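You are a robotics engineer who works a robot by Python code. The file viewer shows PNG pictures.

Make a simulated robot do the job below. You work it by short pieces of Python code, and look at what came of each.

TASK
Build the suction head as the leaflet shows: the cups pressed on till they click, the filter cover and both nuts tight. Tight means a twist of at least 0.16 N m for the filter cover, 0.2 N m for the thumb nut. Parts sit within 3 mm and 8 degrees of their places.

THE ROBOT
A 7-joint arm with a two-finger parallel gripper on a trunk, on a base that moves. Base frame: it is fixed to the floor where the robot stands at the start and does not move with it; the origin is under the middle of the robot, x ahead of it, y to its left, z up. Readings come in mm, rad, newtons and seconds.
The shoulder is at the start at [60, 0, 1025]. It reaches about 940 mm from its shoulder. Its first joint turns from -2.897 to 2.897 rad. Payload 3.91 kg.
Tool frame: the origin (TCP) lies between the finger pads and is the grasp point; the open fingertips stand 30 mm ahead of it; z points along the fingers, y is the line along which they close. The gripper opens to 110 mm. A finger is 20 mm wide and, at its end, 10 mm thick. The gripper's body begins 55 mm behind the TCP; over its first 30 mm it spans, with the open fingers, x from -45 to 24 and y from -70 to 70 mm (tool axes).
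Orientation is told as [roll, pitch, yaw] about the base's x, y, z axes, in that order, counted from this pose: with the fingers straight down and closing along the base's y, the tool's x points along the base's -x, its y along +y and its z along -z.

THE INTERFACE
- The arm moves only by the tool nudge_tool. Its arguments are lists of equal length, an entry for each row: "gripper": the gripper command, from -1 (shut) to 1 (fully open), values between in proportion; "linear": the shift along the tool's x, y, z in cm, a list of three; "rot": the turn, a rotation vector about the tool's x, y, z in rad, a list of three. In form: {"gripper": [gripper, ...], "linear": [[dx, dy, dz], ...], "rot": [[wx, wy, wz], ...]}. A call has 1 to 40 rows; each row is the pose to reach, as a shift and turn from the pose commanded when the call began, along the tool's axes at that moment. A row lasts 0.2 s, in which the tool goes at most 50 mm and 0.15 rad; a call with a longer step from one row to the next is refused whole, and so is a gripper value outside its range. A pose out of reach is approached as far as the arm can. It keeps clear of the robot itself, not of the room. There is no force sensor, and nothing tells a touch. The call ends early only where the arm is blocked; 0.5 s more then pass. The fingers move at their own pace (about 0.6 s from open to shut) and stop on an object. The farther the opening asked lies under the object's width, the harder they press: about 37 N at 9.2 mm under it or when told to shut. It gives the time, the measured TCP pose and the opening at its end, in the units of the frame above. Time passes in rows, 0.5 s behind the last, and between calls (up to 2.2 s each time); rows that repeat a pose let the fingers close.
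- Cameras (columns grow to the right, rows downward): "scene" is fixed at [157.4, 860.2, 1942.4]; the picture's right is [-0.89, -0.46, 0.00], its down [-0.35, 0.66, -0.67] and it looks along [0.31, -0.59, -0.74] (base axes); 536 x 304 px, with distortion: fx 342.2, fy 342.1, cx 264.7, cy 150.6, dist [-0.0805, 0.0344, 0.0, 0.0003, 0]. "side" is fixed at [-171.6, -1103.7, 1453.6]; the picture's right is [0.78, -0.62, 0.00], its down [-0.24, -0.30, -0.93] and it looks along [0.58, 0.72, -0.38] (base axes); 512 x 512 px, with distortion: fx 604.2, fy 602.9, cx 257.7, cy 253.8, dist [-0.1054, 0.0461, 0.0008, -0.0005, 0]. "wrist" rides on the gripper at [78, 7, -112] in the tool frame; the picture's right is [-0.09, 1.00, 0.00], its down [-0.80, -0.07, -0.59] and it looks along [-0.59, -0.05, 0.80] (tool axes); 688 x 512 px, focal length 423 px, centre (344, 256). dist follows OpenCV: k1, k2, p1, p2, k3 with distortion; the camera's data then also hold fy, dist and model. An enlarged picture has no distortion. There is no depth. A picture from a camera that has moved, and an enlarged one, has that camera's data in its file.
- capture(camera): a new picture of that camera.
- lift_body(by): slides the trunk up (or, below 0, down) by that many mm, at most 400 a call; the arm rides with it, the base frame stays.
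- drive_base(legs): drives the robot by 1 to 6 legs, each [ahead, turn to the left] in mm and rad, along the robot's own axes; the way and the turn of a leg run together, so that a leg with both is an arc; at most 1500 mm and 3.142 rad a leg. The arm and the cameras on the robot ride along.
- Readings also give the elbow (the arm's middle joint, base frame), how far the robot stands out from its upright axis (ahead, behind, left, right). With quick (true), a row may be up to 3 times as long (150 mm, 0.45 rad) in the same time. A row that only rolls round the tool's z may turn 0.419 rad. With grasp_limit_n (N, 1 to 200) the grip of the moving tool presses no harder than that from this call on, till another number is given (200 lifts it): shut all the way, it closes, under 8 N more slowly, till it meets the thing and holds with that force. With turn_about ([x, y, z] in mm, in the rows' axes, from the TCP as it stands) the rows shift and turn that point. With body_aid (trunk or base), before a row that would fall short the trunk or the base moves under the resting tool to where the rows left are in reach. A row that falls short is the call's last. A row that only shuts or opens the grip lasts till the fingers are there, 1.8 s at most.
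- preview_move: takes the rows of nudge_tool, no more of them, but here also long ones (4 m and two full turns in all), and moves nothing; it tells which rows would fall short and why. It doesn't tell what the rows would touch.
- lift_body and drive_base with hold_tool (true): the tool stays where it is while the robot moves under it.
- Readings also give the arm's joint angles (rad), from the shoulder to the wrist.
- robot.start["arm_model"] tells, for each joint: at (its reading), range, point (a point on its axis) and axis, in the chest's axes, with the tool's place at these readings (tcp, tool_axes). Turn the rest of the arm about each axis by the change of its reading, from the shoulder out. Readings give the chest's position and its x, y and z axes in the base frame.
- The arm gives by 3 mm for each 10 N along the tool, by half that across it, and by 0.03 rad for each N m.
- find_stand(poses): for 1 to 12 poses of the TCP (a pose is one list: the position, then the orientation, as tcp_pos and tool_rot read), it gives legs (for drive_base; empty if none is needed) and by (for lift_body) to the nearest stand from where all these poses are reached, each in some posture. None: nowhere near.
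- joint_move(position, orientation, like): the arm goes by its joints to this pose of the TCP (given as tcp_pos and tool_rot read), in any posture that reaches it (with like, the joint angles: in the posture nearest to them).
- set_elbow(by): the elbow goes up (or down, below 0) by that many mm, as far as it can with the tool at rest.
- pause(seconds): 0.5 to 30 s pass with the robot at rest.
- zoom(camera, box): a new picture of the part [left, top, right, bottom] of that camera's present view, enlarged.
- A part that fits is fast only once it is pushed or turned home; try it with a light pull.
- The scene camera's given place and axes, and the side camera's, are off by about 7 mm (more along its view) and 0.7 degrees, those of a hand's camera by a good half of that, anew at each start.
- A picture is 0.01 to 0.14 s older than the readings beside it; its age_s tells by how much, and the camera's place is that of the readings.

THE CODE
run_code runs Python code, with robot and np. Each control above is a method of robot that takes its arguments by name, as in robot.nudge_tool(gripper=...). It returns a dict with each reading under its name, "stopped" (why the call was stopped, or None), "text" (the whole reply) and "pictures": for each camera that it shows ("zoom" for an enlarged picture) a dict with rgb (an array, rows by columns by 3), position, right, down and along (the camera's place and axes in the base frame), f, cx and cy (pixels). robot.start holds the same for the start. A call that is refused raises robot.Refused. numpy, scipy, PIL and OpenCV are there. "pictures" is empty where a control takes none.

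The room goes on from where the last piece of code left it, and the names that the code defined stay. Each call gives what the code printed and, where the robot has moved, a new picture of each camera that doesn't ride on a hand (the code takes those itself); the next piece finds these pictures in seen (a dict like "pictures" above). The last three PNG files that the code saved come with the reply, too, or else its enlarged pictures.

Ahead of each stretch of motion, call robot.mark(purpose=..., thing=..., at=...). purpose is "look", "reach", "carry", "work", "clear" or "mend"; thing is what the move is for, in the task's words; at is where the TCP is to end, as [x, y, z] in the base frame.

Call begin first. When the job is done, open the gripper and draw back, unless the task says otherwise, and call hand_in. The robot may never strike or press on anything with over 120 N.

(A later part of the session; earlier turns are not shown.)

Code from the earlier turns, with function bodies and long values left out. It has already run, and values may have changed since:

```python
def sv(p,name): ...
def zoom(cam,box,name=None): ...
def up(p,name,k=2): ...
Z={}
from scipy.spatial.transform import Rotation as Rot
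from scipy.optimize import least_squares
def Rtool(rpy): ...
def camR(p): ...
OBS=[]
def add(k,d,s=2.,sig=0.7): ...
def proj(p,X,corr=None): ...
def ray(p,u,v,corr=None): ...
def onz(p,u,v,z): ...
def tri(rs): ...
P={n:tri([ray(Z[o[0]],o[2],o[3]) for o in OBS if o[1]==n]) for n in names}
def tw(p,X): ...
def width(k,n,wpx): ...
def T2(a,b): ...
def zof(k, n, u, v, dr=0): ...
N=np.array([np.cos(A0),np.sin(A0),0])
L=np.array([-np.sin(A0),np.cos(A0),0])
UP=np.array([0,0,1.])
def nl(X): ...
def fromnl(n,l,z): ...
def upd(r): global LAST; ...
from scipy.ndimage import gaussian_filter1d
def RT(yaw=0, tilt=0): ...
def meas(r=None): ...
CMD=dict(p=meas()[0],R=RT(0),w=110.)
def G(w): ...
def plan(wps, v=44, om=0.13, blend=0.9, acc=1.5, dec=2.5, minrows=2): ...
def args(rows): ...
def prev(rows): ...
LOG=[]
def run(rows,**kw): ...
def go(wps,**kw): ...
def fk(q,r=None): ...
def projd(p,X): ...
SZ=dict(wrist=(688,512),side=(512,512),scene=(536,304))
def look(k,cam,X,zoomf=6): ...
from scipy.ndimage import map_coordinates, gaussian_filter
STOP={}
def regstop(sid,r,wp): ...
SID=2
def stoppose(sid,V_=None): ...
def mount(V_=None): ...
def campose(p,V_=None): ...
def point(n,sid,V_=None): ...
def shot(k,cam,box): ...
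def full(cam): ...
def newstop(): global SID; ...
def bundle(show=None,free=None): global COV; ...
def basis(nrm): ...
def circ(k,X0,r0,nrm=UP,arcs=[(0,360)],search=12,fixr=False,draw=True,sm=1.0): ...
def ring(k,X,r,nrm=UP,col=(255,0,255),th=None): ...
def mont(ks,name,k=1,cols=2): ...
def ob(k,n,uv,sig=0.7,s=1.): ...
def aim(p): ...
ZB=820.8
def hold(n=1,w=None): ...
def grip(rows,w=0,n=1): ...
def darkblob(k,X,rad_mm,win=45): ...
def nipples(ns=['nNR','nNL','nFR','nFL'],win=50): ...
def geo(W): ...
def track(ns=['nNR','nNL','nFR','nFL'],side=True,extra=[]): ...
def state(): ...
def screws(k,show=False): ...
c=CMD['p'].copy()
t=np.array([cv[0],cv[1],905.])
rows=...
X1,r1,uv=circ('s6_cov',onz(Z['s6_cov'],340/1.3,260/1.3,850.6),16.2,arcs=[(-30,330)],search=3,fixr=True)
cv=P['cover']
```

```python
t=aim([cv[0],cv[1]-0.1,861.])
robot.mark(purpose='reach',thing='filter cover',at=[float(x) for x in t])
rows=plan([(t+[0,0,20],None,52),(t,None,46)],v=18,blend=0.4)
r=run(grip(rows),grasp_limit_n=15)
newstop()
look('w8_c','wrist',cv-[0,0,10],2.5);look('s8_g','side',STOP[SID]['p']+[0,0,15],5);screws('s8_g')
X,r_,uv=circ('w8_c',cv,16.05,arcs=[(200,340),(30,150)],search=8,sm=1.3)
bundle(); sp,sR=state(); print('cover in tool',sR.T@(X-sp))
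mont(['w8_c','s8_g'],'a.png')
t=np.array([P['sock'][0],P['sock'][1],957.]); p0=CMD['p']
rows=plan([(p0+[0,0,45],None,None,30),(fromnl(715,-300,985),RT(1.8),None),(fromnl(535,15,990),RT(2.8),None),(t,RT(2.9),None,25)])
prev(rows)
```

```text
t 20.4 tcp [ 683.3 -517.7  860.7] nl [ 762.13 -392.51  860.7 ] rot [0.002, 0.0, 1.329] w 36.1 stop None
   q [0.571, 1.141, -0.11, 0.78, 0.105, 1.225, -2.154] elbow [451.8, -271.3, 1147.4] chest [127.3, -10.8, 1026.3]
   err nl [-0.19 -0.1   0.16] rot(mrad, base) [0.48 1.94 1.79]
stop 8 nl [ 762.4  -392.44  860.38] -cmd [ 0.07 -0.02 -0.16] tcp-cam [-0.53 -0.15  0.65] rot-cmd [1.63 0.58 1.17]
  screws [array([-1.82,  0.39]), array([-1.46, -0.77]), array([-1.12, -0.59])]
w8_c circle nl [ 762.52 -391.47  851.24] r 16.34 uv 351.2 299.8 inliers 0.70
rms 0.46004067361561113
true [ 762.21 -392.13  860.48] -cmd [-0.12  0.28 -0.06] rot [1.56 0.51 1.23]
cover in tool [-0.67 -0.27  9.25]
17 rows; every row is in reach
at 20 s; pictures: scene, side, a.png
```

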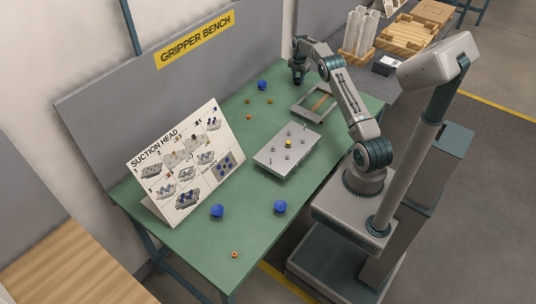

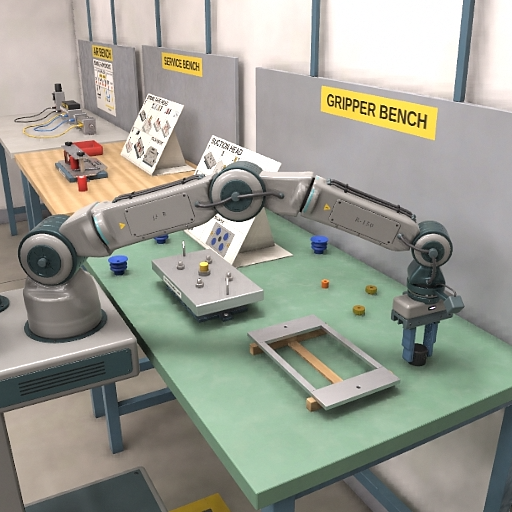

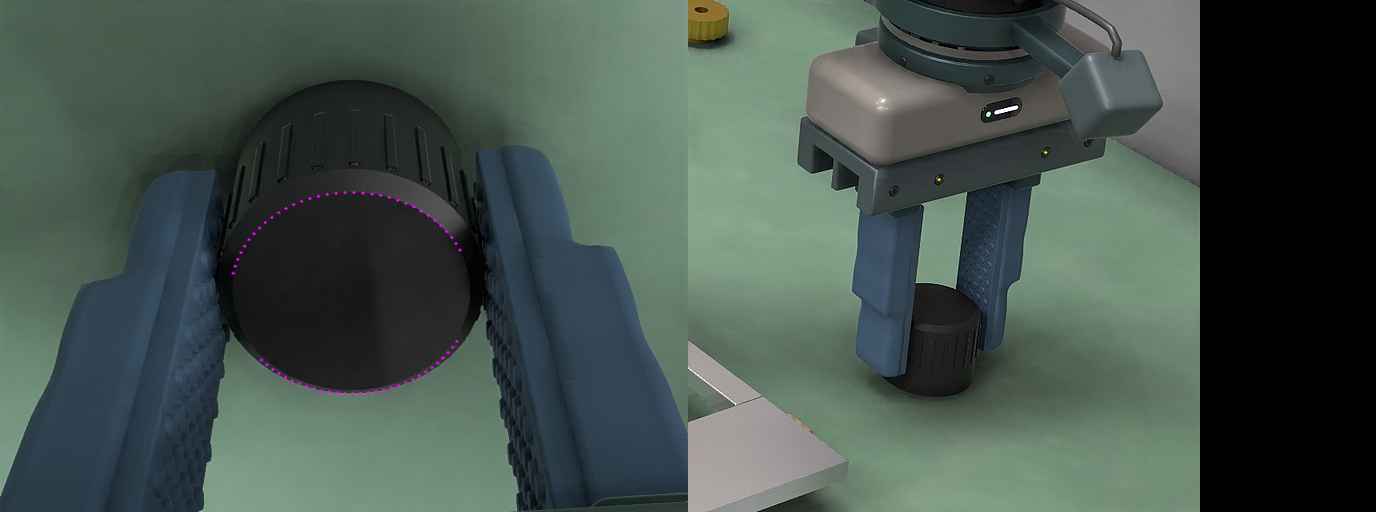

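```python
robot.mark(purpose='carry',thing='filter cover',at=[float(t[0]),float(t[1]),926])
r=run(rows)
track(); bundle(['wrist',('s',SID)]); sp,sR=state()
look('w9_c','wrist',sp-[0,0,22],3);look('s9_c','side',P['sock']+[0,0,25],8);look('c9_c','scene',P['sock']+[0,0,25],8)
ct=sp+sR@np.array([-0.4,0,9.3])
X,r_,uv=circ('w9_c',ct,16.05,arcs=[(-75,75)],search=6,sm=1.3,fixr=True); print('cover top in tool',sR.T@(X-sp))
X,r_,uv=circ('w9_c',ct-[0,0,2],18.2,arcs=[(110,250)],search=6,fixr=True); print('cover rim in tool',sR.T@(X-sp))
X,r_,uv=circ('w9_c',ct-[0,0,30.3],18.2,arcs=[(-60,60)],search=6,fixr=True); print('cover bottom in tool',sR.T@(X-sp))
X,r_,uv=circ('s9_c',ct-[0,0,30.3],18.2,arcs=[(160,330)],search=4,fixr=True); print('cover bottom in tool (side)',sR.T@(X-sp))
mont(['w9_c','s9_c','c9_c'],'a.png'); up(full('wrist'),'b.png',1.5)
```

```text
t 24.1 tcp [519.5 -35.7 957.1] nl [517.9   54.15 957.1 ] rot [0.001, -0.003, 2.726] w 36.0 stop None
   q [0.168, 0.099, 0.318, 2.323, -0.049, 0.726, -2.716] elbow [257.0, -34.9, 1398.8] chest [126.6, -11.0, 1024.9]
   err nl [ 2.26 -0.81  0.1 ] rot(mrad, base) [ 0.29  3.15 -1.21]
stop 9 nl [518.06  54.71 956.92] -cmd [ 2.42 -0.25 -0.08] tcp-cam [-0.32 -1.12  0.36] rot-cmd [ 0.76  2.87 -1.46]
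w9_nNR circle nl [480.7   -0.52 902.33] r 2.17 uv 334.7 246.8 inliers 1.00
w9_nNL circle nl [477.03 115.85 902.37] r 1.81 uv 304.9 293.2 inliers 0.49
w9_nFR circle nl [552.57  -0.59 902.33] r 2.17 uv 333.4 242.8 inliers 1.00
w9_nFL circle nl [552.61 111.35 902.29] r 2.18 uv 331.4 244.8 inliers 1.00
wrist [-0.5  -0.93  0.65] [ 1.75 -1.81 -4.57] sd [0.08 0.24 0.36] [0.82 0.75 0.5 ]
('s', 9) [-2.09  1.43 -1.07] [-27.38 -13.46   7.86] sd [0.4  0.36 0.29] [2.44 2.17 1.  ]
rms 2.4969156336264784
big ('s4_f', 'nNL') [-1.3  -6.32]
big ('w9_nNR', 'nNR') [-0.58  9.75]
big ('w9_nNL', 'nNL') [ 25.55 -23.46]
big ('w9_nFL', 'nFL') [-15.55   5.28]
true [515.76  55.76 955.84] -cmd [ 0.12  0.8  -1.16] rot [-23.89 -15.11   6.37]
w9_c circle nl [515.1   55.89 946.54] r 16.05 uv 346.6 316.3 inliers 1.00
cover top in tool [-0.86 -0.16  9.29]
w9_c circle nl [515.43  55.42 944.54] r 18.20 uv 349.4 303.5 inliers 0.96
cover rim in tool [-0.47  0.19 11.3 ]
w9_c circle nl [516.07  55.   916.24] r 18.20 uv 346.8 186.7 inliers 0.82
cover bottom in tool [-0.32 -0.11 39.61]
s9_c circle nl [518.3   57.62 916.24] r 18.20 uv 261.7 260.4 inliers 0.99
cover bottom in tool (side) [ 1.24 -3.18 39.58]
at 24 s; pictures: scene, side, a.png, b.png
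```

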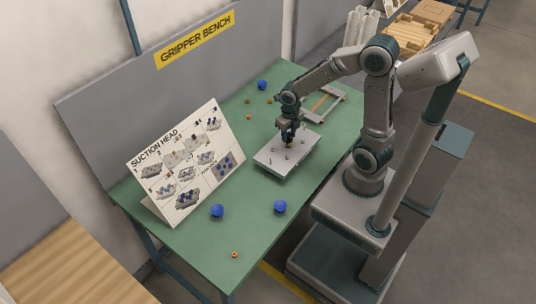

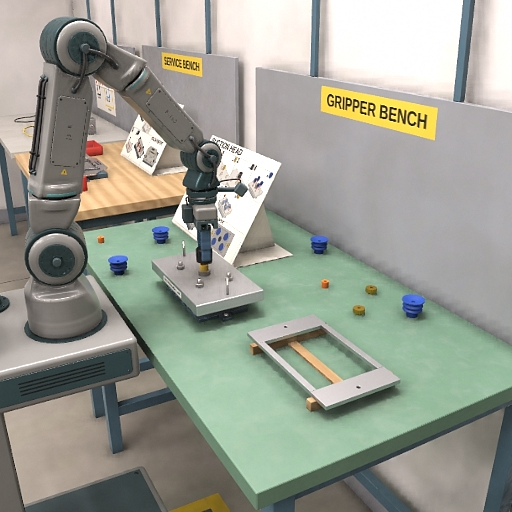

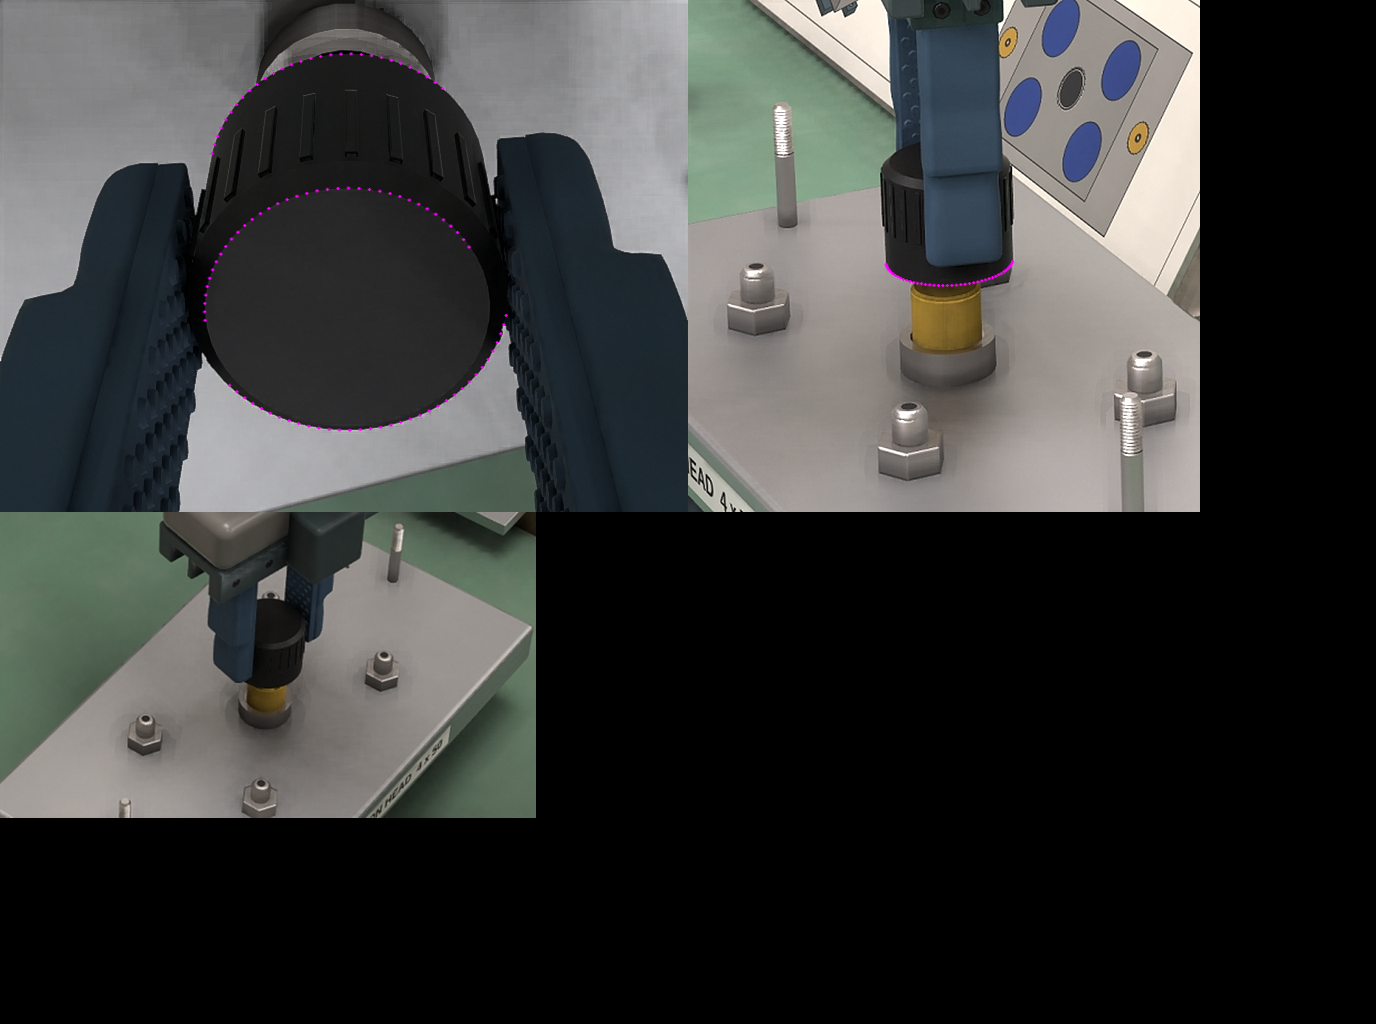

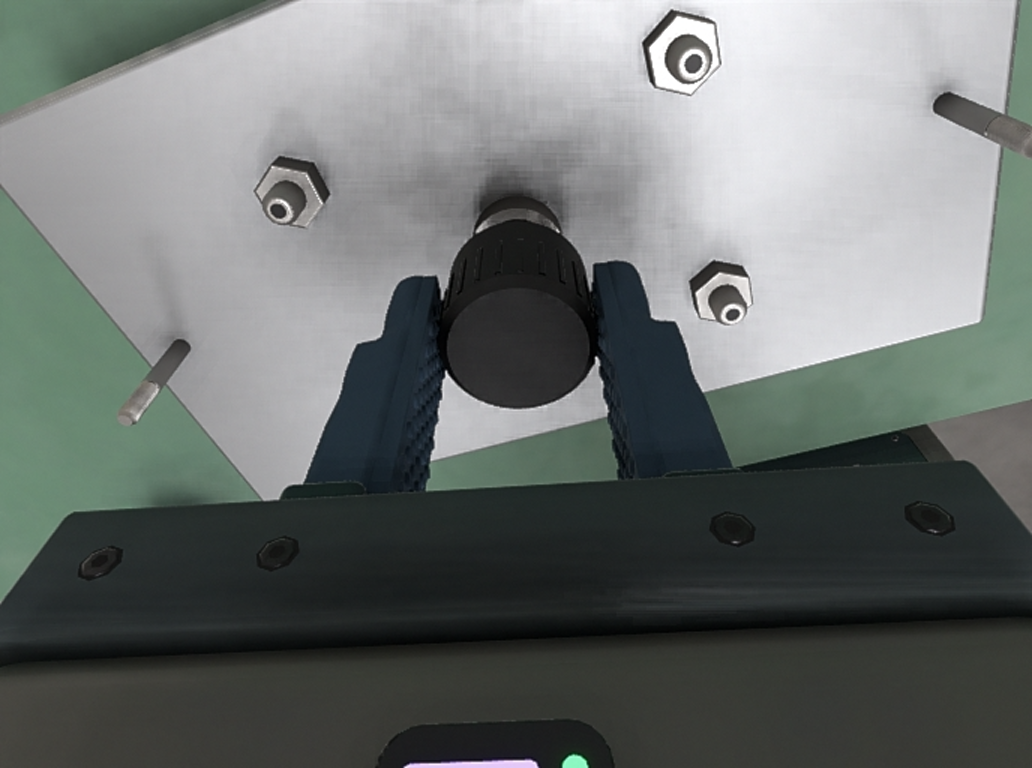

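```python
OBS[:]=[o for o in OBS if o[0]!='w9_nNL']
import io,contextlib
def circ(k,X0,r0,nrm=UP,arcs=[(0,360)],search=12,fixr=False,draw=True,sm=1.0,quiet=False):
    global INL
    p=Z[k]; im=gaussian_filter(p['rgb'].astype(float),(sm,sm,0)); a,b=basis(nrm); X=np.array(X0,float); r=r0
    th=np.radians(np.concatenate([np.arange(s,e,2.) for s,e in arcs])); D=np.outer(np.cos(th),a)+np.outer(np.sin(th),b); Tn=np.cross(nrm,D)
    for S in [search,max(search/2,3),2.5]:
        uv=proj(p,X+r*D); t=proj(p,X+r*D+0.01*Tn)-uv; t/=np.linalg.norm(t,axis=1)[:,None]; nn=np.c_[t[:,1],-t[:,0]]
        s=np.arange(-S,S+.01,0.25); pts=uv[:,None]+nn[:,None]*s[None,:,None]
        prof=np.stack([map_coordinates(im[...,c],[pts[...,1]-.5,pts[...,0]-.5],order=1,mode='nearest') for c in range(3)],-1)
        gm=np.linalg.norm(np.gradient(prof,axis=1),axis=2); gm=gaussian_filter1d(gm,2,axis=1); j=gm.argmax(1)
        ok=(j>0)&(j<len(s)-1)&(uv[:,0]>2)&(uv[:,1]>2)&(uv[:,0]<im.shape[1]-2)&(uv[:,1]<im.shape[0]-2)
        if ok.sum()<6: INL=0; print(k,'no edge'); return X,r,tuple(proj(p,X))
        E=uv+nn*s[j][:,None]
        def rs(x): return ((proj(p,X+x[0]*a+x[1]*b+(r+(0 if fixr else x[2]))*D)-E)*nn).sum(1)[ok]
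        sol=least_squares(rs,np.zeros(3),loss='cauchy',f_scale=0.8); X=X+sol.x[0]*a+sol.x[1]*b; r=r+(0 if fixr else sol.x[2])
    INL=(np.abs(sol.fun)<1).sum()/len(th)
    if draw: ring(k,X,r,nrm,th=th)
    u,v=proj(p,X)
    if not quiet: print(k,'circle nl',nl(X),'r %.2f'%r,'uv %.1f %.1f'%(u,v),'inliers %.2f'%INL)
    return X,r,(u,v)
def inview(X,cam='wrist',m=6):
    u,v=projd(full(cam),X); return m<u<SZ[cam][0]-m and m<v<(SZ[cam][1]-m if cam!='wrist' else 335)
def nipples(ns=['nNR','nNL','nFR','nFL'],win=50):
    ks=[]
    for n in ns:
        if not inview(P[n]): continue
        k='w%d_%s'%(SID,n); look(k,'wrist',P[n],6); u,v=darkblob(k,P[n],2.18,win)
        X,r,uv=circ(k,onz(Z[k],u,v,P[n][2]),2.18,search=8,quiet=True); ks.append(k)
        if abs(r-2.18)<0.08 and INL>0.85: ob(k,n,uv,0.6); print('  ',n,'ok',nl(X-P[n]))
        else: print('  ',n,'rejected',round(r,2),round(INL,2))
    return ks
bundle(['wrist',('s',SID),'sock']); bundle(); sp,sR=state()
for k in ['w9_c','s9_c']: Z[k]['ov']=[]
ct=sp+sR@np.array([-0.4,0,9.3])
X,r_,uv=circ('w9_c',ct,16.05,arcs=[(-75,75)],search=6,sm=1.3,fixr=True); print('cover top in tool',sR.T@(X-sp))
X,r_,uv=circ('w9_c',ct-[0,0,2],18.2,arcs=[(110,250)],search=6,fixr=True); print('cover rim in tool',sR.T@(X-sp))
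X,r_,uv=circ('w9_c',ct-[0,0,30.3],18.2,arcs=[(-60,60)],search=6,fixr=True); print('cover bottom in tool',sR.T@(X-sp))
X,r_,uv=circ('s9_c',ct-[0,0,30.3],18.2,arcs=[(160,330)],search=4,fixr=True); print('cover bottom in tool (side)',sR.T@(X-sp))
X,r_,uv=circ('c9_c',ct-[0,0,30.3],18.2,arcs=[(130,210)],search=3,fixr=True); print('cover bottom in tool (scene)',sR.T@(X-sp))
```

```text
wrist [-0.56 -1.45  0.75] [-1.62 -1.29 -4.47] sd [0.07 0.23 0.35] [0.76 0.72 0.5 ]
sock [515.82  55.07 894.11] sd [0.28 0.28 0.5 ]
('s', 9) [-0.69 -0.22  0.14] [-0.17  0.44  0.49] sd [0.35 0.31 0.26] [1.14 1.06 0.69]
rms 0.4569933597228058
rms 0.4569933629811735
true [517.42  54.38 957.06] -cmd [ 1.78 -0.58  0.06] rot [ 0.51  3.27 -0.97]
w9_c circle nl [516.76  54.59 947.76] r 16.05 uv 347.3 314.9 inliers 1.00
cover top in tool [-0.66 -0.05  9.3 ]
w9_c circle nl [516.62  54.59 945.76] r 18.20 uv 347.6 306.1 inliers 0.96
cover rim in tool [-0.78 -0.02 11.3 ]
w9_c circle nl [517.04  54.44 917.46] r 18.20 uv 347.5 185.7 inliers 0.85
cover bottom in tool [-0.26  0.02 39.6 ]
s9_c circle nl [517.28  54.63 917.46] r 18.20 uv 261.7 260.3 inliers 0.98
cover bottom in tool (side) [-0.06 -0.22 39.6 ]
c9_c circle nl [517.92  52.65 917.46] r 18.20 uv 266.7 150.7 inliers 1.00
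cover bottom in tool (scene) [ 1.04  1.55 39.6 ]
at 24 s; pictures: none, as the robot has not moved
```

```python
c=CMD['p'].copy(); Rn=Rot.from_rotvec(-0.002*L).as_matrix()@CMD['R']
a=c+fromnl(-1.25,0.45,-8); b=a.copy(); b[2]=930.3
r=run([(c+(a-c)*0.4,Rn,0),(a,Rn,0)]+[(a+(b-a)*s,Rn,0) for s in (0.3,0.55,0.75,0.9,1)])
track(side=False); bundle(); sp,sR=state()
def covercheck(side=True):
    sp,sR=stoppose(SID); k='w%d_c'%SID; look(k,'wrist',sp-[0,0,22],3)
    yaw=np.degrees(np.arctan2(sR[:,0]@L,sR[:,0]@N)); ct=sp+sR@np.array([-0.66,0,9.3])
    X,r_,uv=circ(k,ct,16.05,arcs=[(yaw-75,yaw+75)],search=6,sm=1.3,fixr=True,quiet=True); print('cover top in tool',sR.T@(X-sp),INL)
    k2='s%d_c'%SID; look(k2,'side',P['sock']+[0,0,10],10); k3='c%d_c'%SID; look(k3,'scene',P['sock']+[0,0,10],10)
    return [k,k2,k3]
mont(covercheck(),'a.png')
```

```text
t 25.8 tcp [517.5 -33.8 931. ] nl [515.61  55.68 931.  ] rot [0.001, -0.003, 2.726] w 36.0 stop None
   q [0.159, 0.155, 0.312, 2.356, -0.082, 0.641, -2.683] elbow [282.1, -42.2, 1394.2] chest [126.6, -11.0, 1024.9]
   err nl [1.21 0.27 0.7 ] rot(mrad, base) [ 0.64  5.12 -1.21]
stop 10 nl [515.46  55.35 930.94] -cmd [ 1.06 -0.06  0.64] tcp-cam [0.3  0.66 0.12] rot-cmd [-0.4   5.58 -1.27]
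   nNR ok [-0.61  0.92  0.  ]
   nNL rejected 2.19 0.37
   nFR ok [-0.53  0.89  0.  ]
   nFL ok [-0.5  1.   0. ]
rms 0.453789677029313
true [515.86  54.55 930.82] -cmd [ 1.47 -0.86  0.52] rot [-0.43  5.53 -0.99]
cover top in tool [-0.65 -0.03  9.3 ] 1.0
at 26 s; pictures: scene, side, a.png
```

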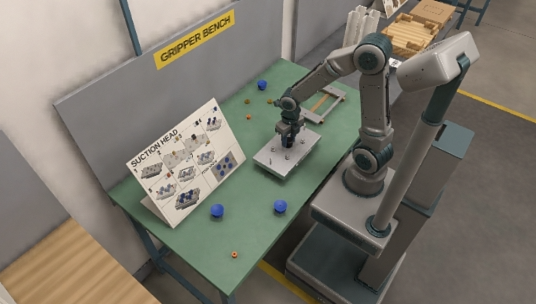

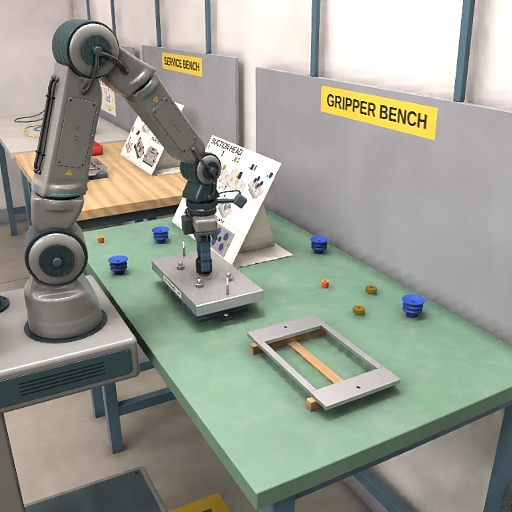

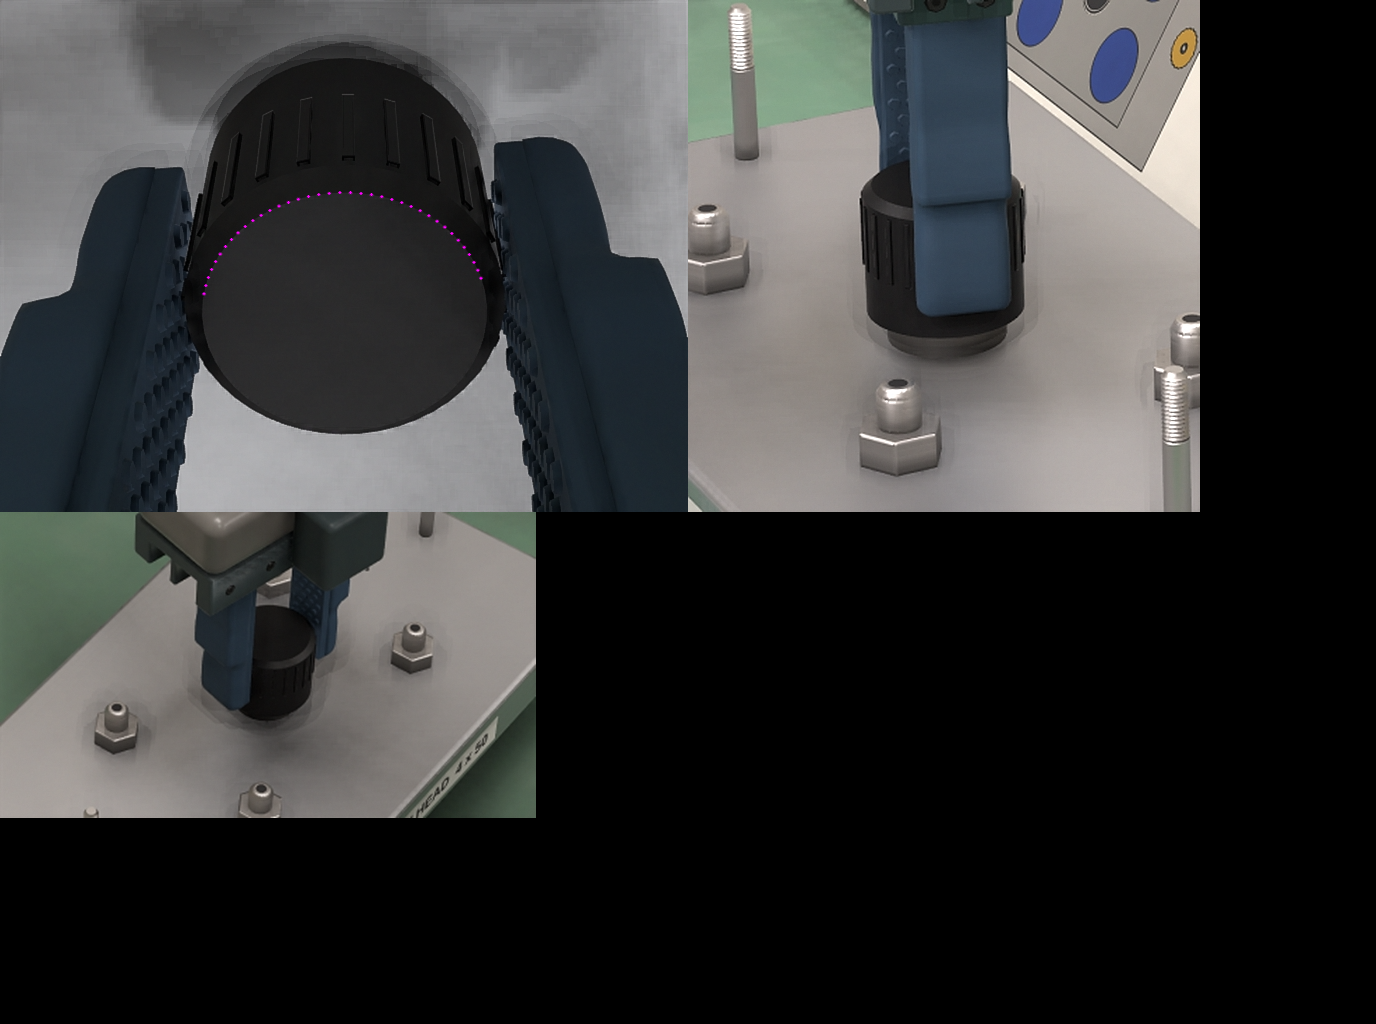

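```python
c=CMD['p'].copy(); b=c+fromnl(0.2,0.3,0); b[2]=924.3
r=run([(c+(b-c)*s,CMD['R'],0) for s in (0.4,0.75,1)])
track(['nNR','nFR','nFL'],side=False); bundle(); sp,sR=state()
mont(covercheck(),'a.png')
```

```text
t 26.6 tcp [517.5 -33.6 928.8] nl [515.57  55.87 928.8 ] rot [0.003, 0.001, 2.726] w 36.0 stop None
   q [0.155, 0.162, 0.312, 2.358, -0.087, 0.63, -2.677] elbow [279.3, -44.8, 1394.9] chest [126.1, -10.8, 1025.1]
   err nl [0.98 0.17 4.5 ] rot(mrad, base) [-2.8   2.26 -1.22]
stop 11 nl [515.94  55.35 928.92] -cmd [ 1.34 -0.36  4.62] tcp-cam [-0.73  1.06 -0.24] rot-cmd [-1.32  2.77 -0.99]
   nNR ok [-0.33  0.18  0.  ]
   nFR ok [-0.18  0.15  0.  ]
   nFL ok [-0.11  0.32  0.  ]
rms 0.4491935230324926
true [516.    55.14 928.71] -cmd [ 1.41 -0.56  4.41] rot [-1.09  2.56 -0.6 ]
cover top in tool [-0.68 -0.01  9.3 ] 1.0
at 27 s; pictures: scene, side, a.png
```

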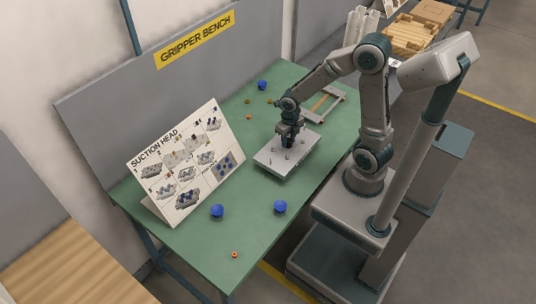

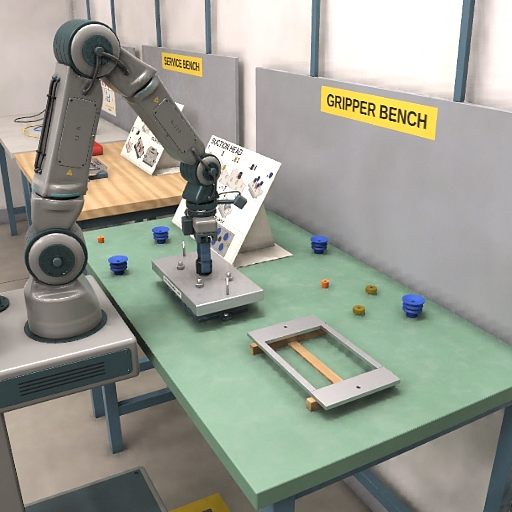

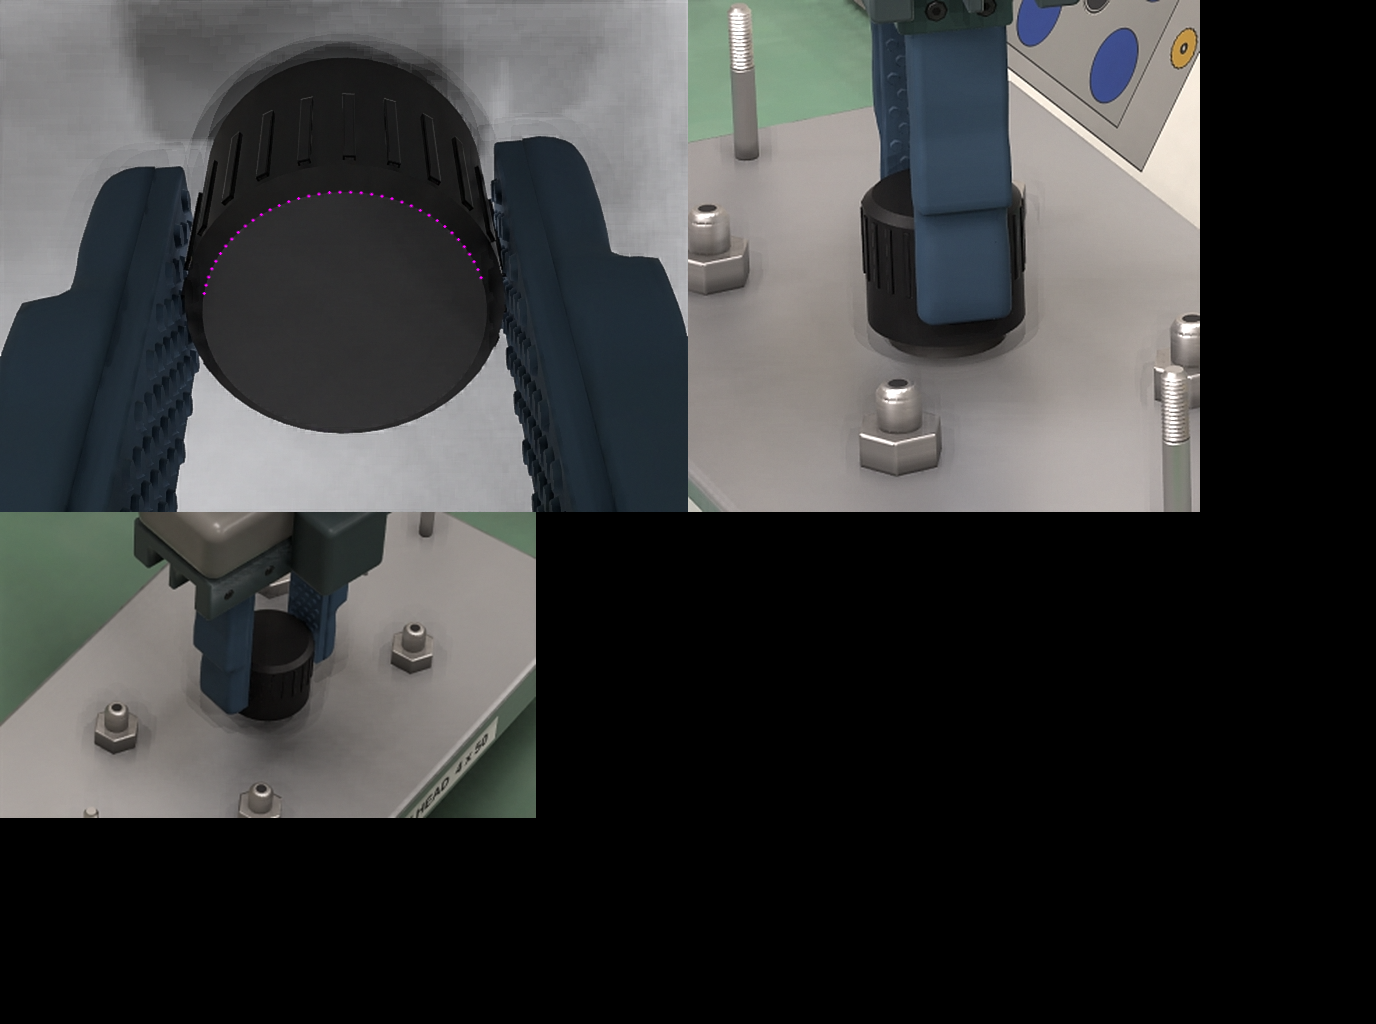

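```python
def twist(ang,about=(0,0),step=0.3,w=None,dz=0,**kw):
    w=CMD['w'] if w is None else w
    n=int(np.ceil(abs(ang)/step+1.2)); u=(np.arange(n*50)+.5)/50; vel=np.minimum(1,np.minimum(u/1.0,(n-u)/1.4)); s=np.cumsum(vel)[49::50]; s/=s[-1]
    A=np.array([about[0],about[1],0.]); p0,Ra=CMD['p'],CMD['R']
    if np.any(A): kw['turn_about']=[float(x) for x in A]
    r=robot.nudge_tool(gripper=[G(w)]*n,linear=[[0,0,float(dz*x/10)] for x in s],rot=[[0,0,float(ang*x)] for x in s],**kw)
    Rn=Ra@Rot.from_rotvec([0,0,ang]).as_matrix(); CMD['p']=p0+Ra@A-Rn@A+Ra[:,2]*dz; CMD['R']=Rn; CMD['w']=w
    upd(r); p,R=meas(); print('   err nl',nl(p-CMD['p']),'rot(mrad)',1000*nl(Rot.from_matrix(R@CMD['R'].T).as_rotvec()))
    if r['stopped']: print(r['text'])
    LOG.append((dict(CMD),r)); return r
robot.mark(purpose='work',thing='filter cover',at=[float(P['sock'][0]),float(P['sock'][1]),925])
try: r=twist(3.0,about=(-0.4,0))
except robot.Refused as e:
    print(e); r=twist(3.0)
track(side=False); bundle(); sp,sR=state()
mont(covercheck(),'a.png')
```

```text
t 29.5 tcp [517.7 -34.3 927.2] nl [515.89  55.22 927.2 ] rot [0.003, -0.007, -0.271] w 36.1 stop None
   q [-0.218, 0.152, -0.089, 2.367, 0.026, 0.616, 0.208] elbow [281.1, -22.3, 1393.9] chest [126.4, -10.7, 1024.9]
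   err nl [ 2.08 -0.62  2.9 ] rot(mrad) [ 2.29 -5.26  1.8 ]
stop 12 nl [515.31  54.73 927.56] -cmd [ 1.51 -1.11  3.26] tcp-cam [ 1.15  0.98 -0.71] rot-cmd [ 1.55 -6.34  0.91]
   nNR ok [-0.05 -0.34  0.  ]
   nNL ok [-0.01 -0.49  0.  ]
   nFR rejected 2.21 0.38
   nFL ok [-0.08 -0.5   0.  ]
rms 0.4444859590952777
true [515.29  55.13 927.71] -cmd [ 1.48 -0.71  3.42] rot [ 1.48 -6.25  1.16]
cover top in tool [-0.95  0.02  9.3 ] 0.9066666666666666
at 29 s; pictures: scene, side, a.png
```

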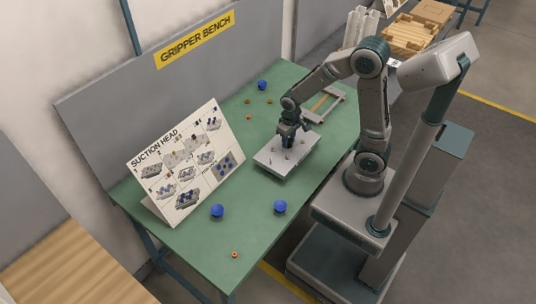

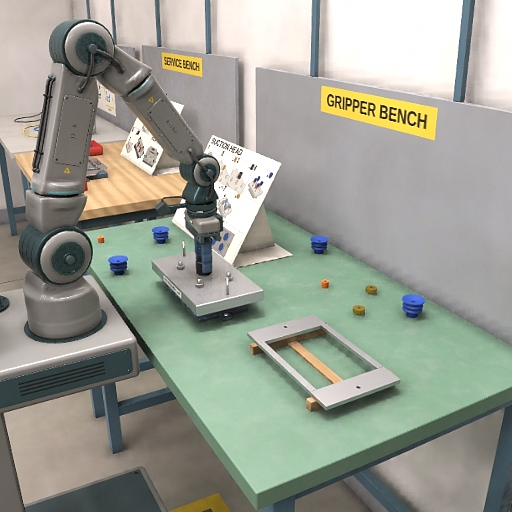

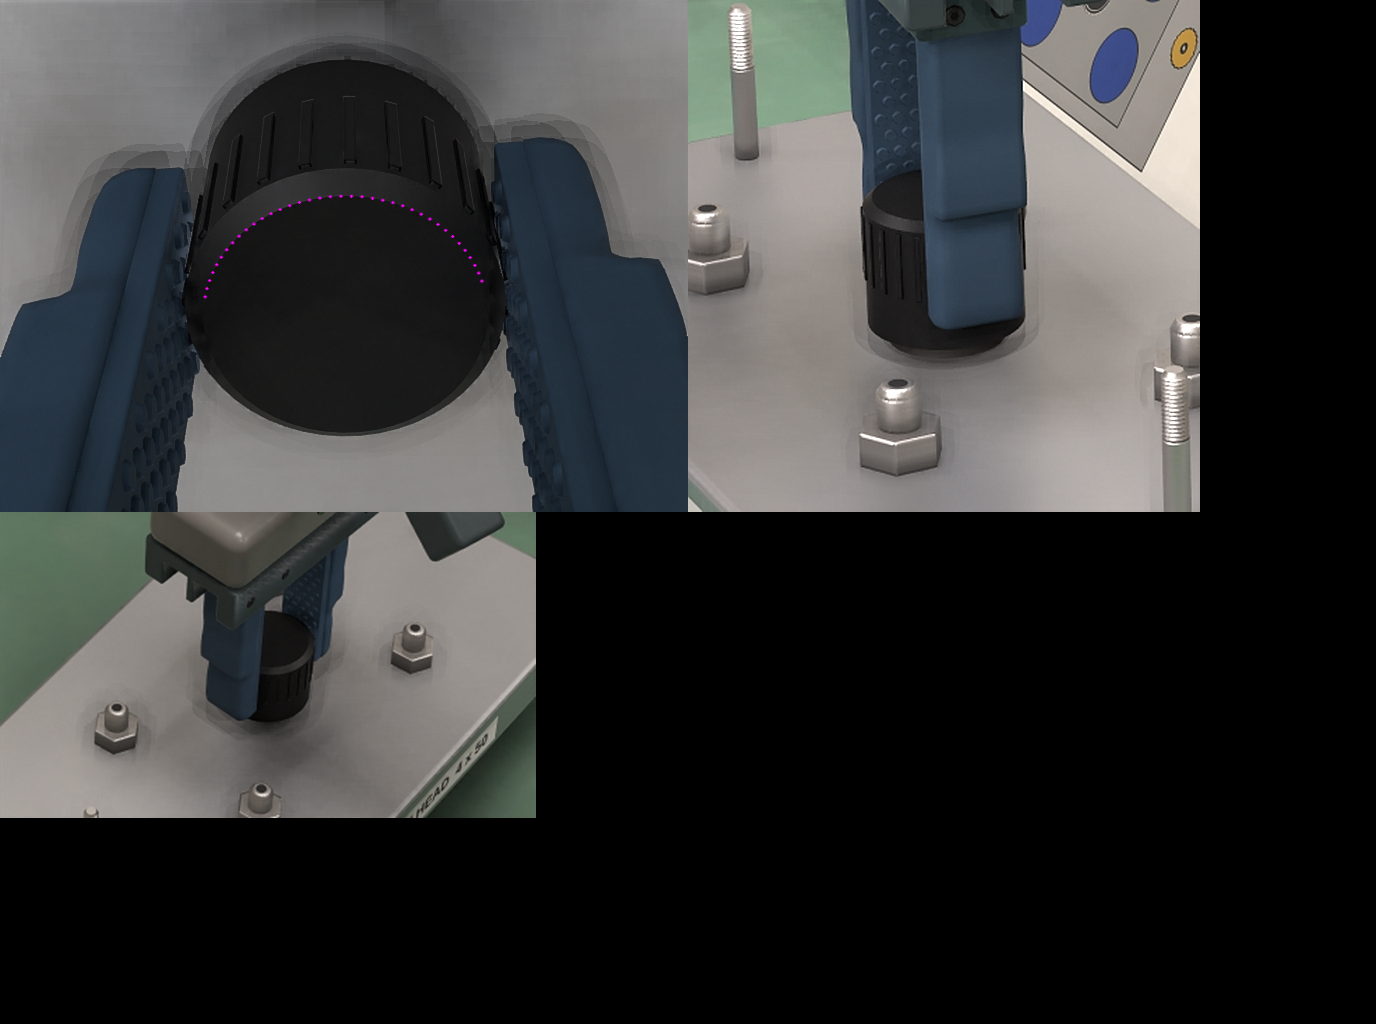

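```python
def coverz(k):
    # height of the cover's lower edge, from the side camera, with its axis on the socket
    zs=[]
    X,r_,uv=circ(k,[P['sock'][0],P['sock'][1],CZ],18.2,arcs=[(165,215)],search=6,fixr=True,quiet=True)
    return X
def edgez(k,C,r,z0,arcs,rng=3):
    p=Z[k]; im=gaussian_filter(p['rgb'].astype(float),(0.8,0.8,0)); th=np.radians(np.concatenate([np.arange(s,e,2.) for s,e in arcs]))
    D=np.outer(np.cos(th),N)+np.outer(np.sin(th),L); zs=np.arange(z0-rng,z0+rng,0.05)
    pts=proj(p,np.array([C[0],C[1],0])+r*D[:,None]+UP*zs[None,:,None])
    prof=np.stack([map_coordinates(im[...,c],[pts[...,1]-.5,pts[...,0]-.5],order=1,mode='nearest') for c in range(3)],-1)
    g=gaussian_filter1d(np.linalg.norm(np.gradient(prof,axis=1),axis=2).mean(0),2); z=zs[g.argmax()]
    ring(k,[C[0],C[1],z],r,th=th); return z
for i in (10,11,12): print(i,edgez('s%d_c'%i,P['sock'],18.2,889.5,[(185,235),(290,310)]))
r=twist(2.65,about=(-0.5,0))
track(side=False); bundle(); sp,sR=state()
ks=covercheck(); print(edgez(ks[1],P['sock'],18.2,887.5,[(185,235),(290,310)]))
mont(ks,'a.png')
```

```text
10 891.4999999999955
11 889.3499999999974
12 888.5999999999981
t 32.0 tcp [517.5 -34.6 925.8] nl [515.74  54.89 925.8 ] rot [0.004, 0.004, -2.917] w 36.0 stop None
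   q [-0.63, 0.18, -0.527, 2.363, 0.152, 0.623, 2.728] elbow [285.1, 5.5, 1392.2] chest [127.5, -10.9, 1025.5]
   err nl [ 0.98 -1.1   1.5 ] rot(mrad) [-2.16 -3.23  5.78]
stop 13 nl [516.27  55.54 926.24] -cmd [ 1.5  -0.44  1.94] tcp-cam [-1.05 -1.31 -0.88] rot-cmd [-2.11 -2.45  5.88]
   nNR rejected 2.05 0.47
   nNL ok [1.12 0.09 0.  ]
   nFR ok [0.48 0.63 0.  ]
   nFL ok [0.67 0.02 0.  ]
rms 0.4432479743394333
true [515.98  55.32 926.95] -cmd [ 1.21 -0.67  2.65] rot [-1.56 -2.18  6.99]
cover top in tool [-0.87 -0.02  9.3 ] 0.96
887.8999999999969
at 32 s; pictures: scene, side, a.png
```

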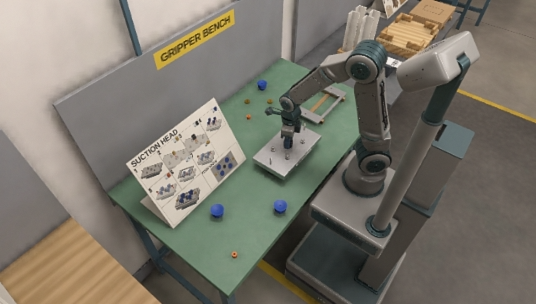

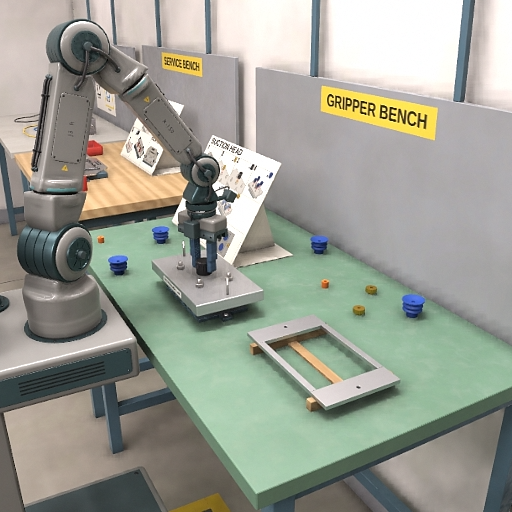

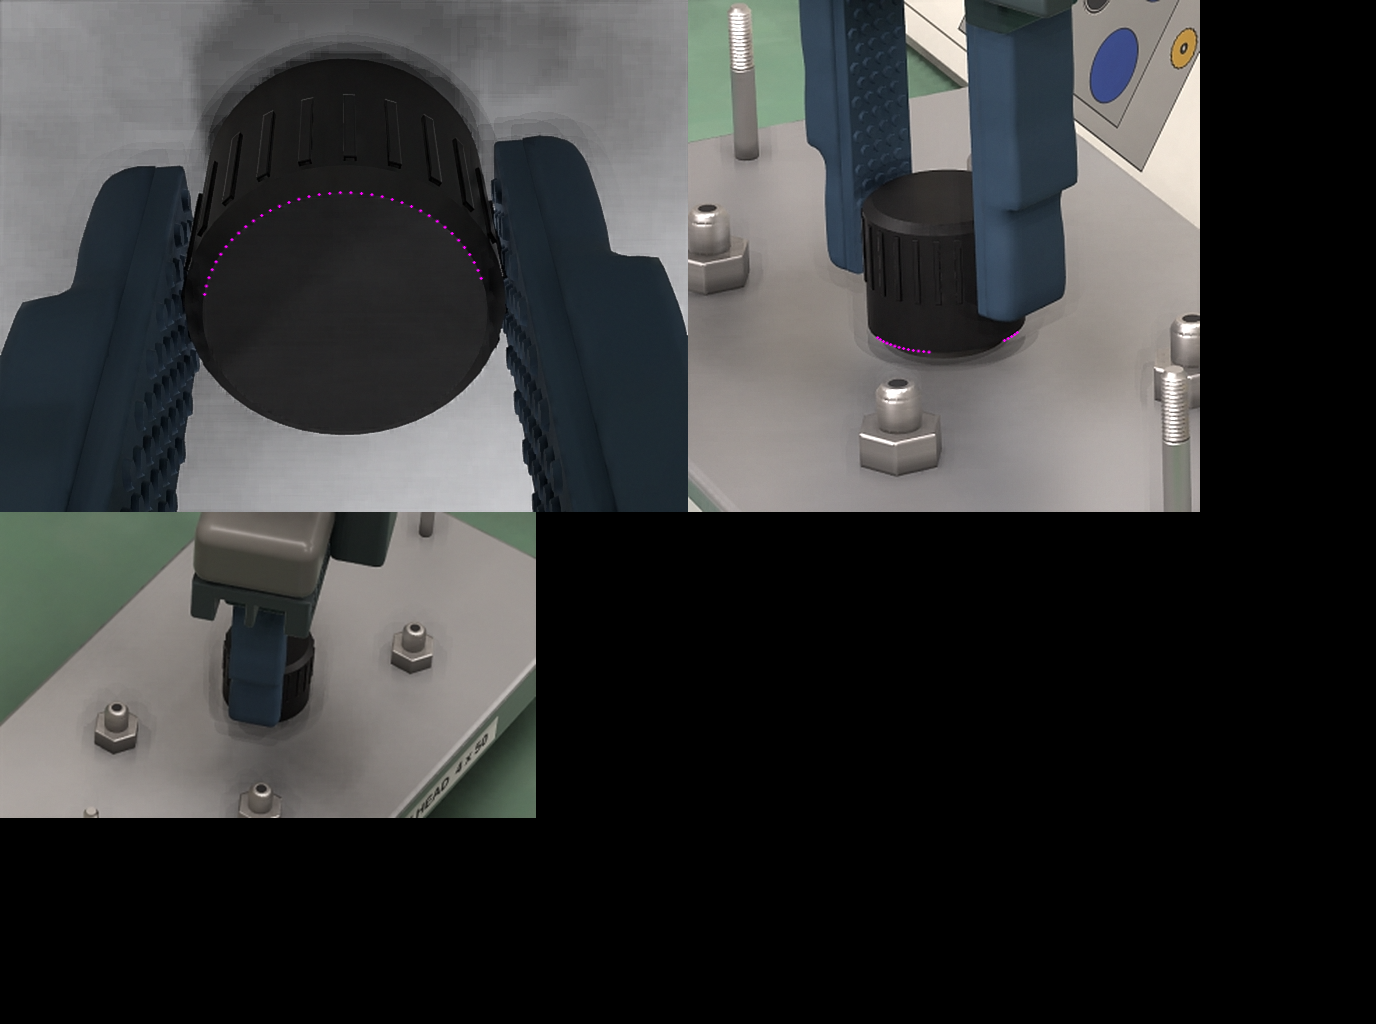

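```python
def ribphase(k,C,r,z0,z1,nrib,half=35):
    # phase of the ribs in the tool frame (deg), as seen by the hand camera
    p=Z[k]; sp,sR=stoppose(p['sid']); a=np.radians(np.arange(-half,half,0.1)); zs=np.linspace(z0,z1,25)
    T=np.array([C[0],C[1],0])+r*np.stack([np.cos(a),np.sin(a),0*a],1)[:,None]+np.array([0,0,1.])*zs[None,:,None]
    uv=proj(p,sp+T@sR.T); g=map_coordinates(p['rgb'].astype(float).mean(2),[uv[...,1]-.5,uv[...,0]-.5],order=1).mean(1)
    g=g-gaussian_filter1d(g,60); e=np.abs(np.gradient(gaussian_filter1d(g,2))); c=(e*np.hanning(len(a))*np.exp(1j*nrib*a)).sum()
    return round(np.degrees(np.angle(c))/nrib,2),round(abs(c)/(e*np.hanning(len(a))).sum(),2)
for i in (9,10,11,12,13): print(i,ribphase('w%d_c'%i,(-0.6,0),18.4,15,25,24))
r=twist(0.2,about=(-0.5,0))
track(side=False); bundle(); sp,sR=state()
ks=covercheck(); print(edgez(ks[1],P['sock'],18.2,887.5,[(185,235)]),ribphase(ks[0],(-0.6,0),18.4,15,25,24))
mont(ks,'a.png')
```

```text
9 (np.float64(6.05), np.float64(0.54))
10 (np.float64(5.97), np.float64(0.55))
11 (np.float64(6.28), np.float64(0.56))
12 (np.float64(6.68), np.float64(0.57))
13 (np.float64(6.07), np.float64(0.56))
t 32.8 tcp [517.5 -34.7 925.8] nl [515.76  54.79 925.8 ] rot [0.003, 0.003, -3.126] w 36.0 stop None
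   q [-0.66, 0.185, -0.562, 2.363, 0.166, 0.625, 2.922] elbow [285.2, 7.1, 1393.1] chest [127.2, -10.6, 1025.5]
   err nl [ 0.97 -1.1   1.5 ] rot(mrad) [-2.38 -1.51 -3.22]
stop 14 nl [515.81  55.03 926.14] -cmd [ 1.01 -0.85  1.84] tcp-cam [-0.1  -0.49 -0.68] rot-cmd [-1.33 -0.57 -3.48]
   nNR rejected 2.31 0.42
   nNL ok [ 0.5  -0.39  0.  ]
   nFR ok [-0.11  0.11  0.  ]
   nFL ok [ 0.11 -0.51  0.  ]
rms 0.4403680447617449
true [516.01  55.19 926.83] -cmd [ 1.22 -0.7   2.53] rot [-0.91 -0.72 -2.05]
cover top in tool [-0.86 -0.03  9.3 ] 0.9466666666666667
887.6999999999971 (np.float64(6.03), np.float64(0.56))
at 33 s; pictures: scene, side, a.png
```

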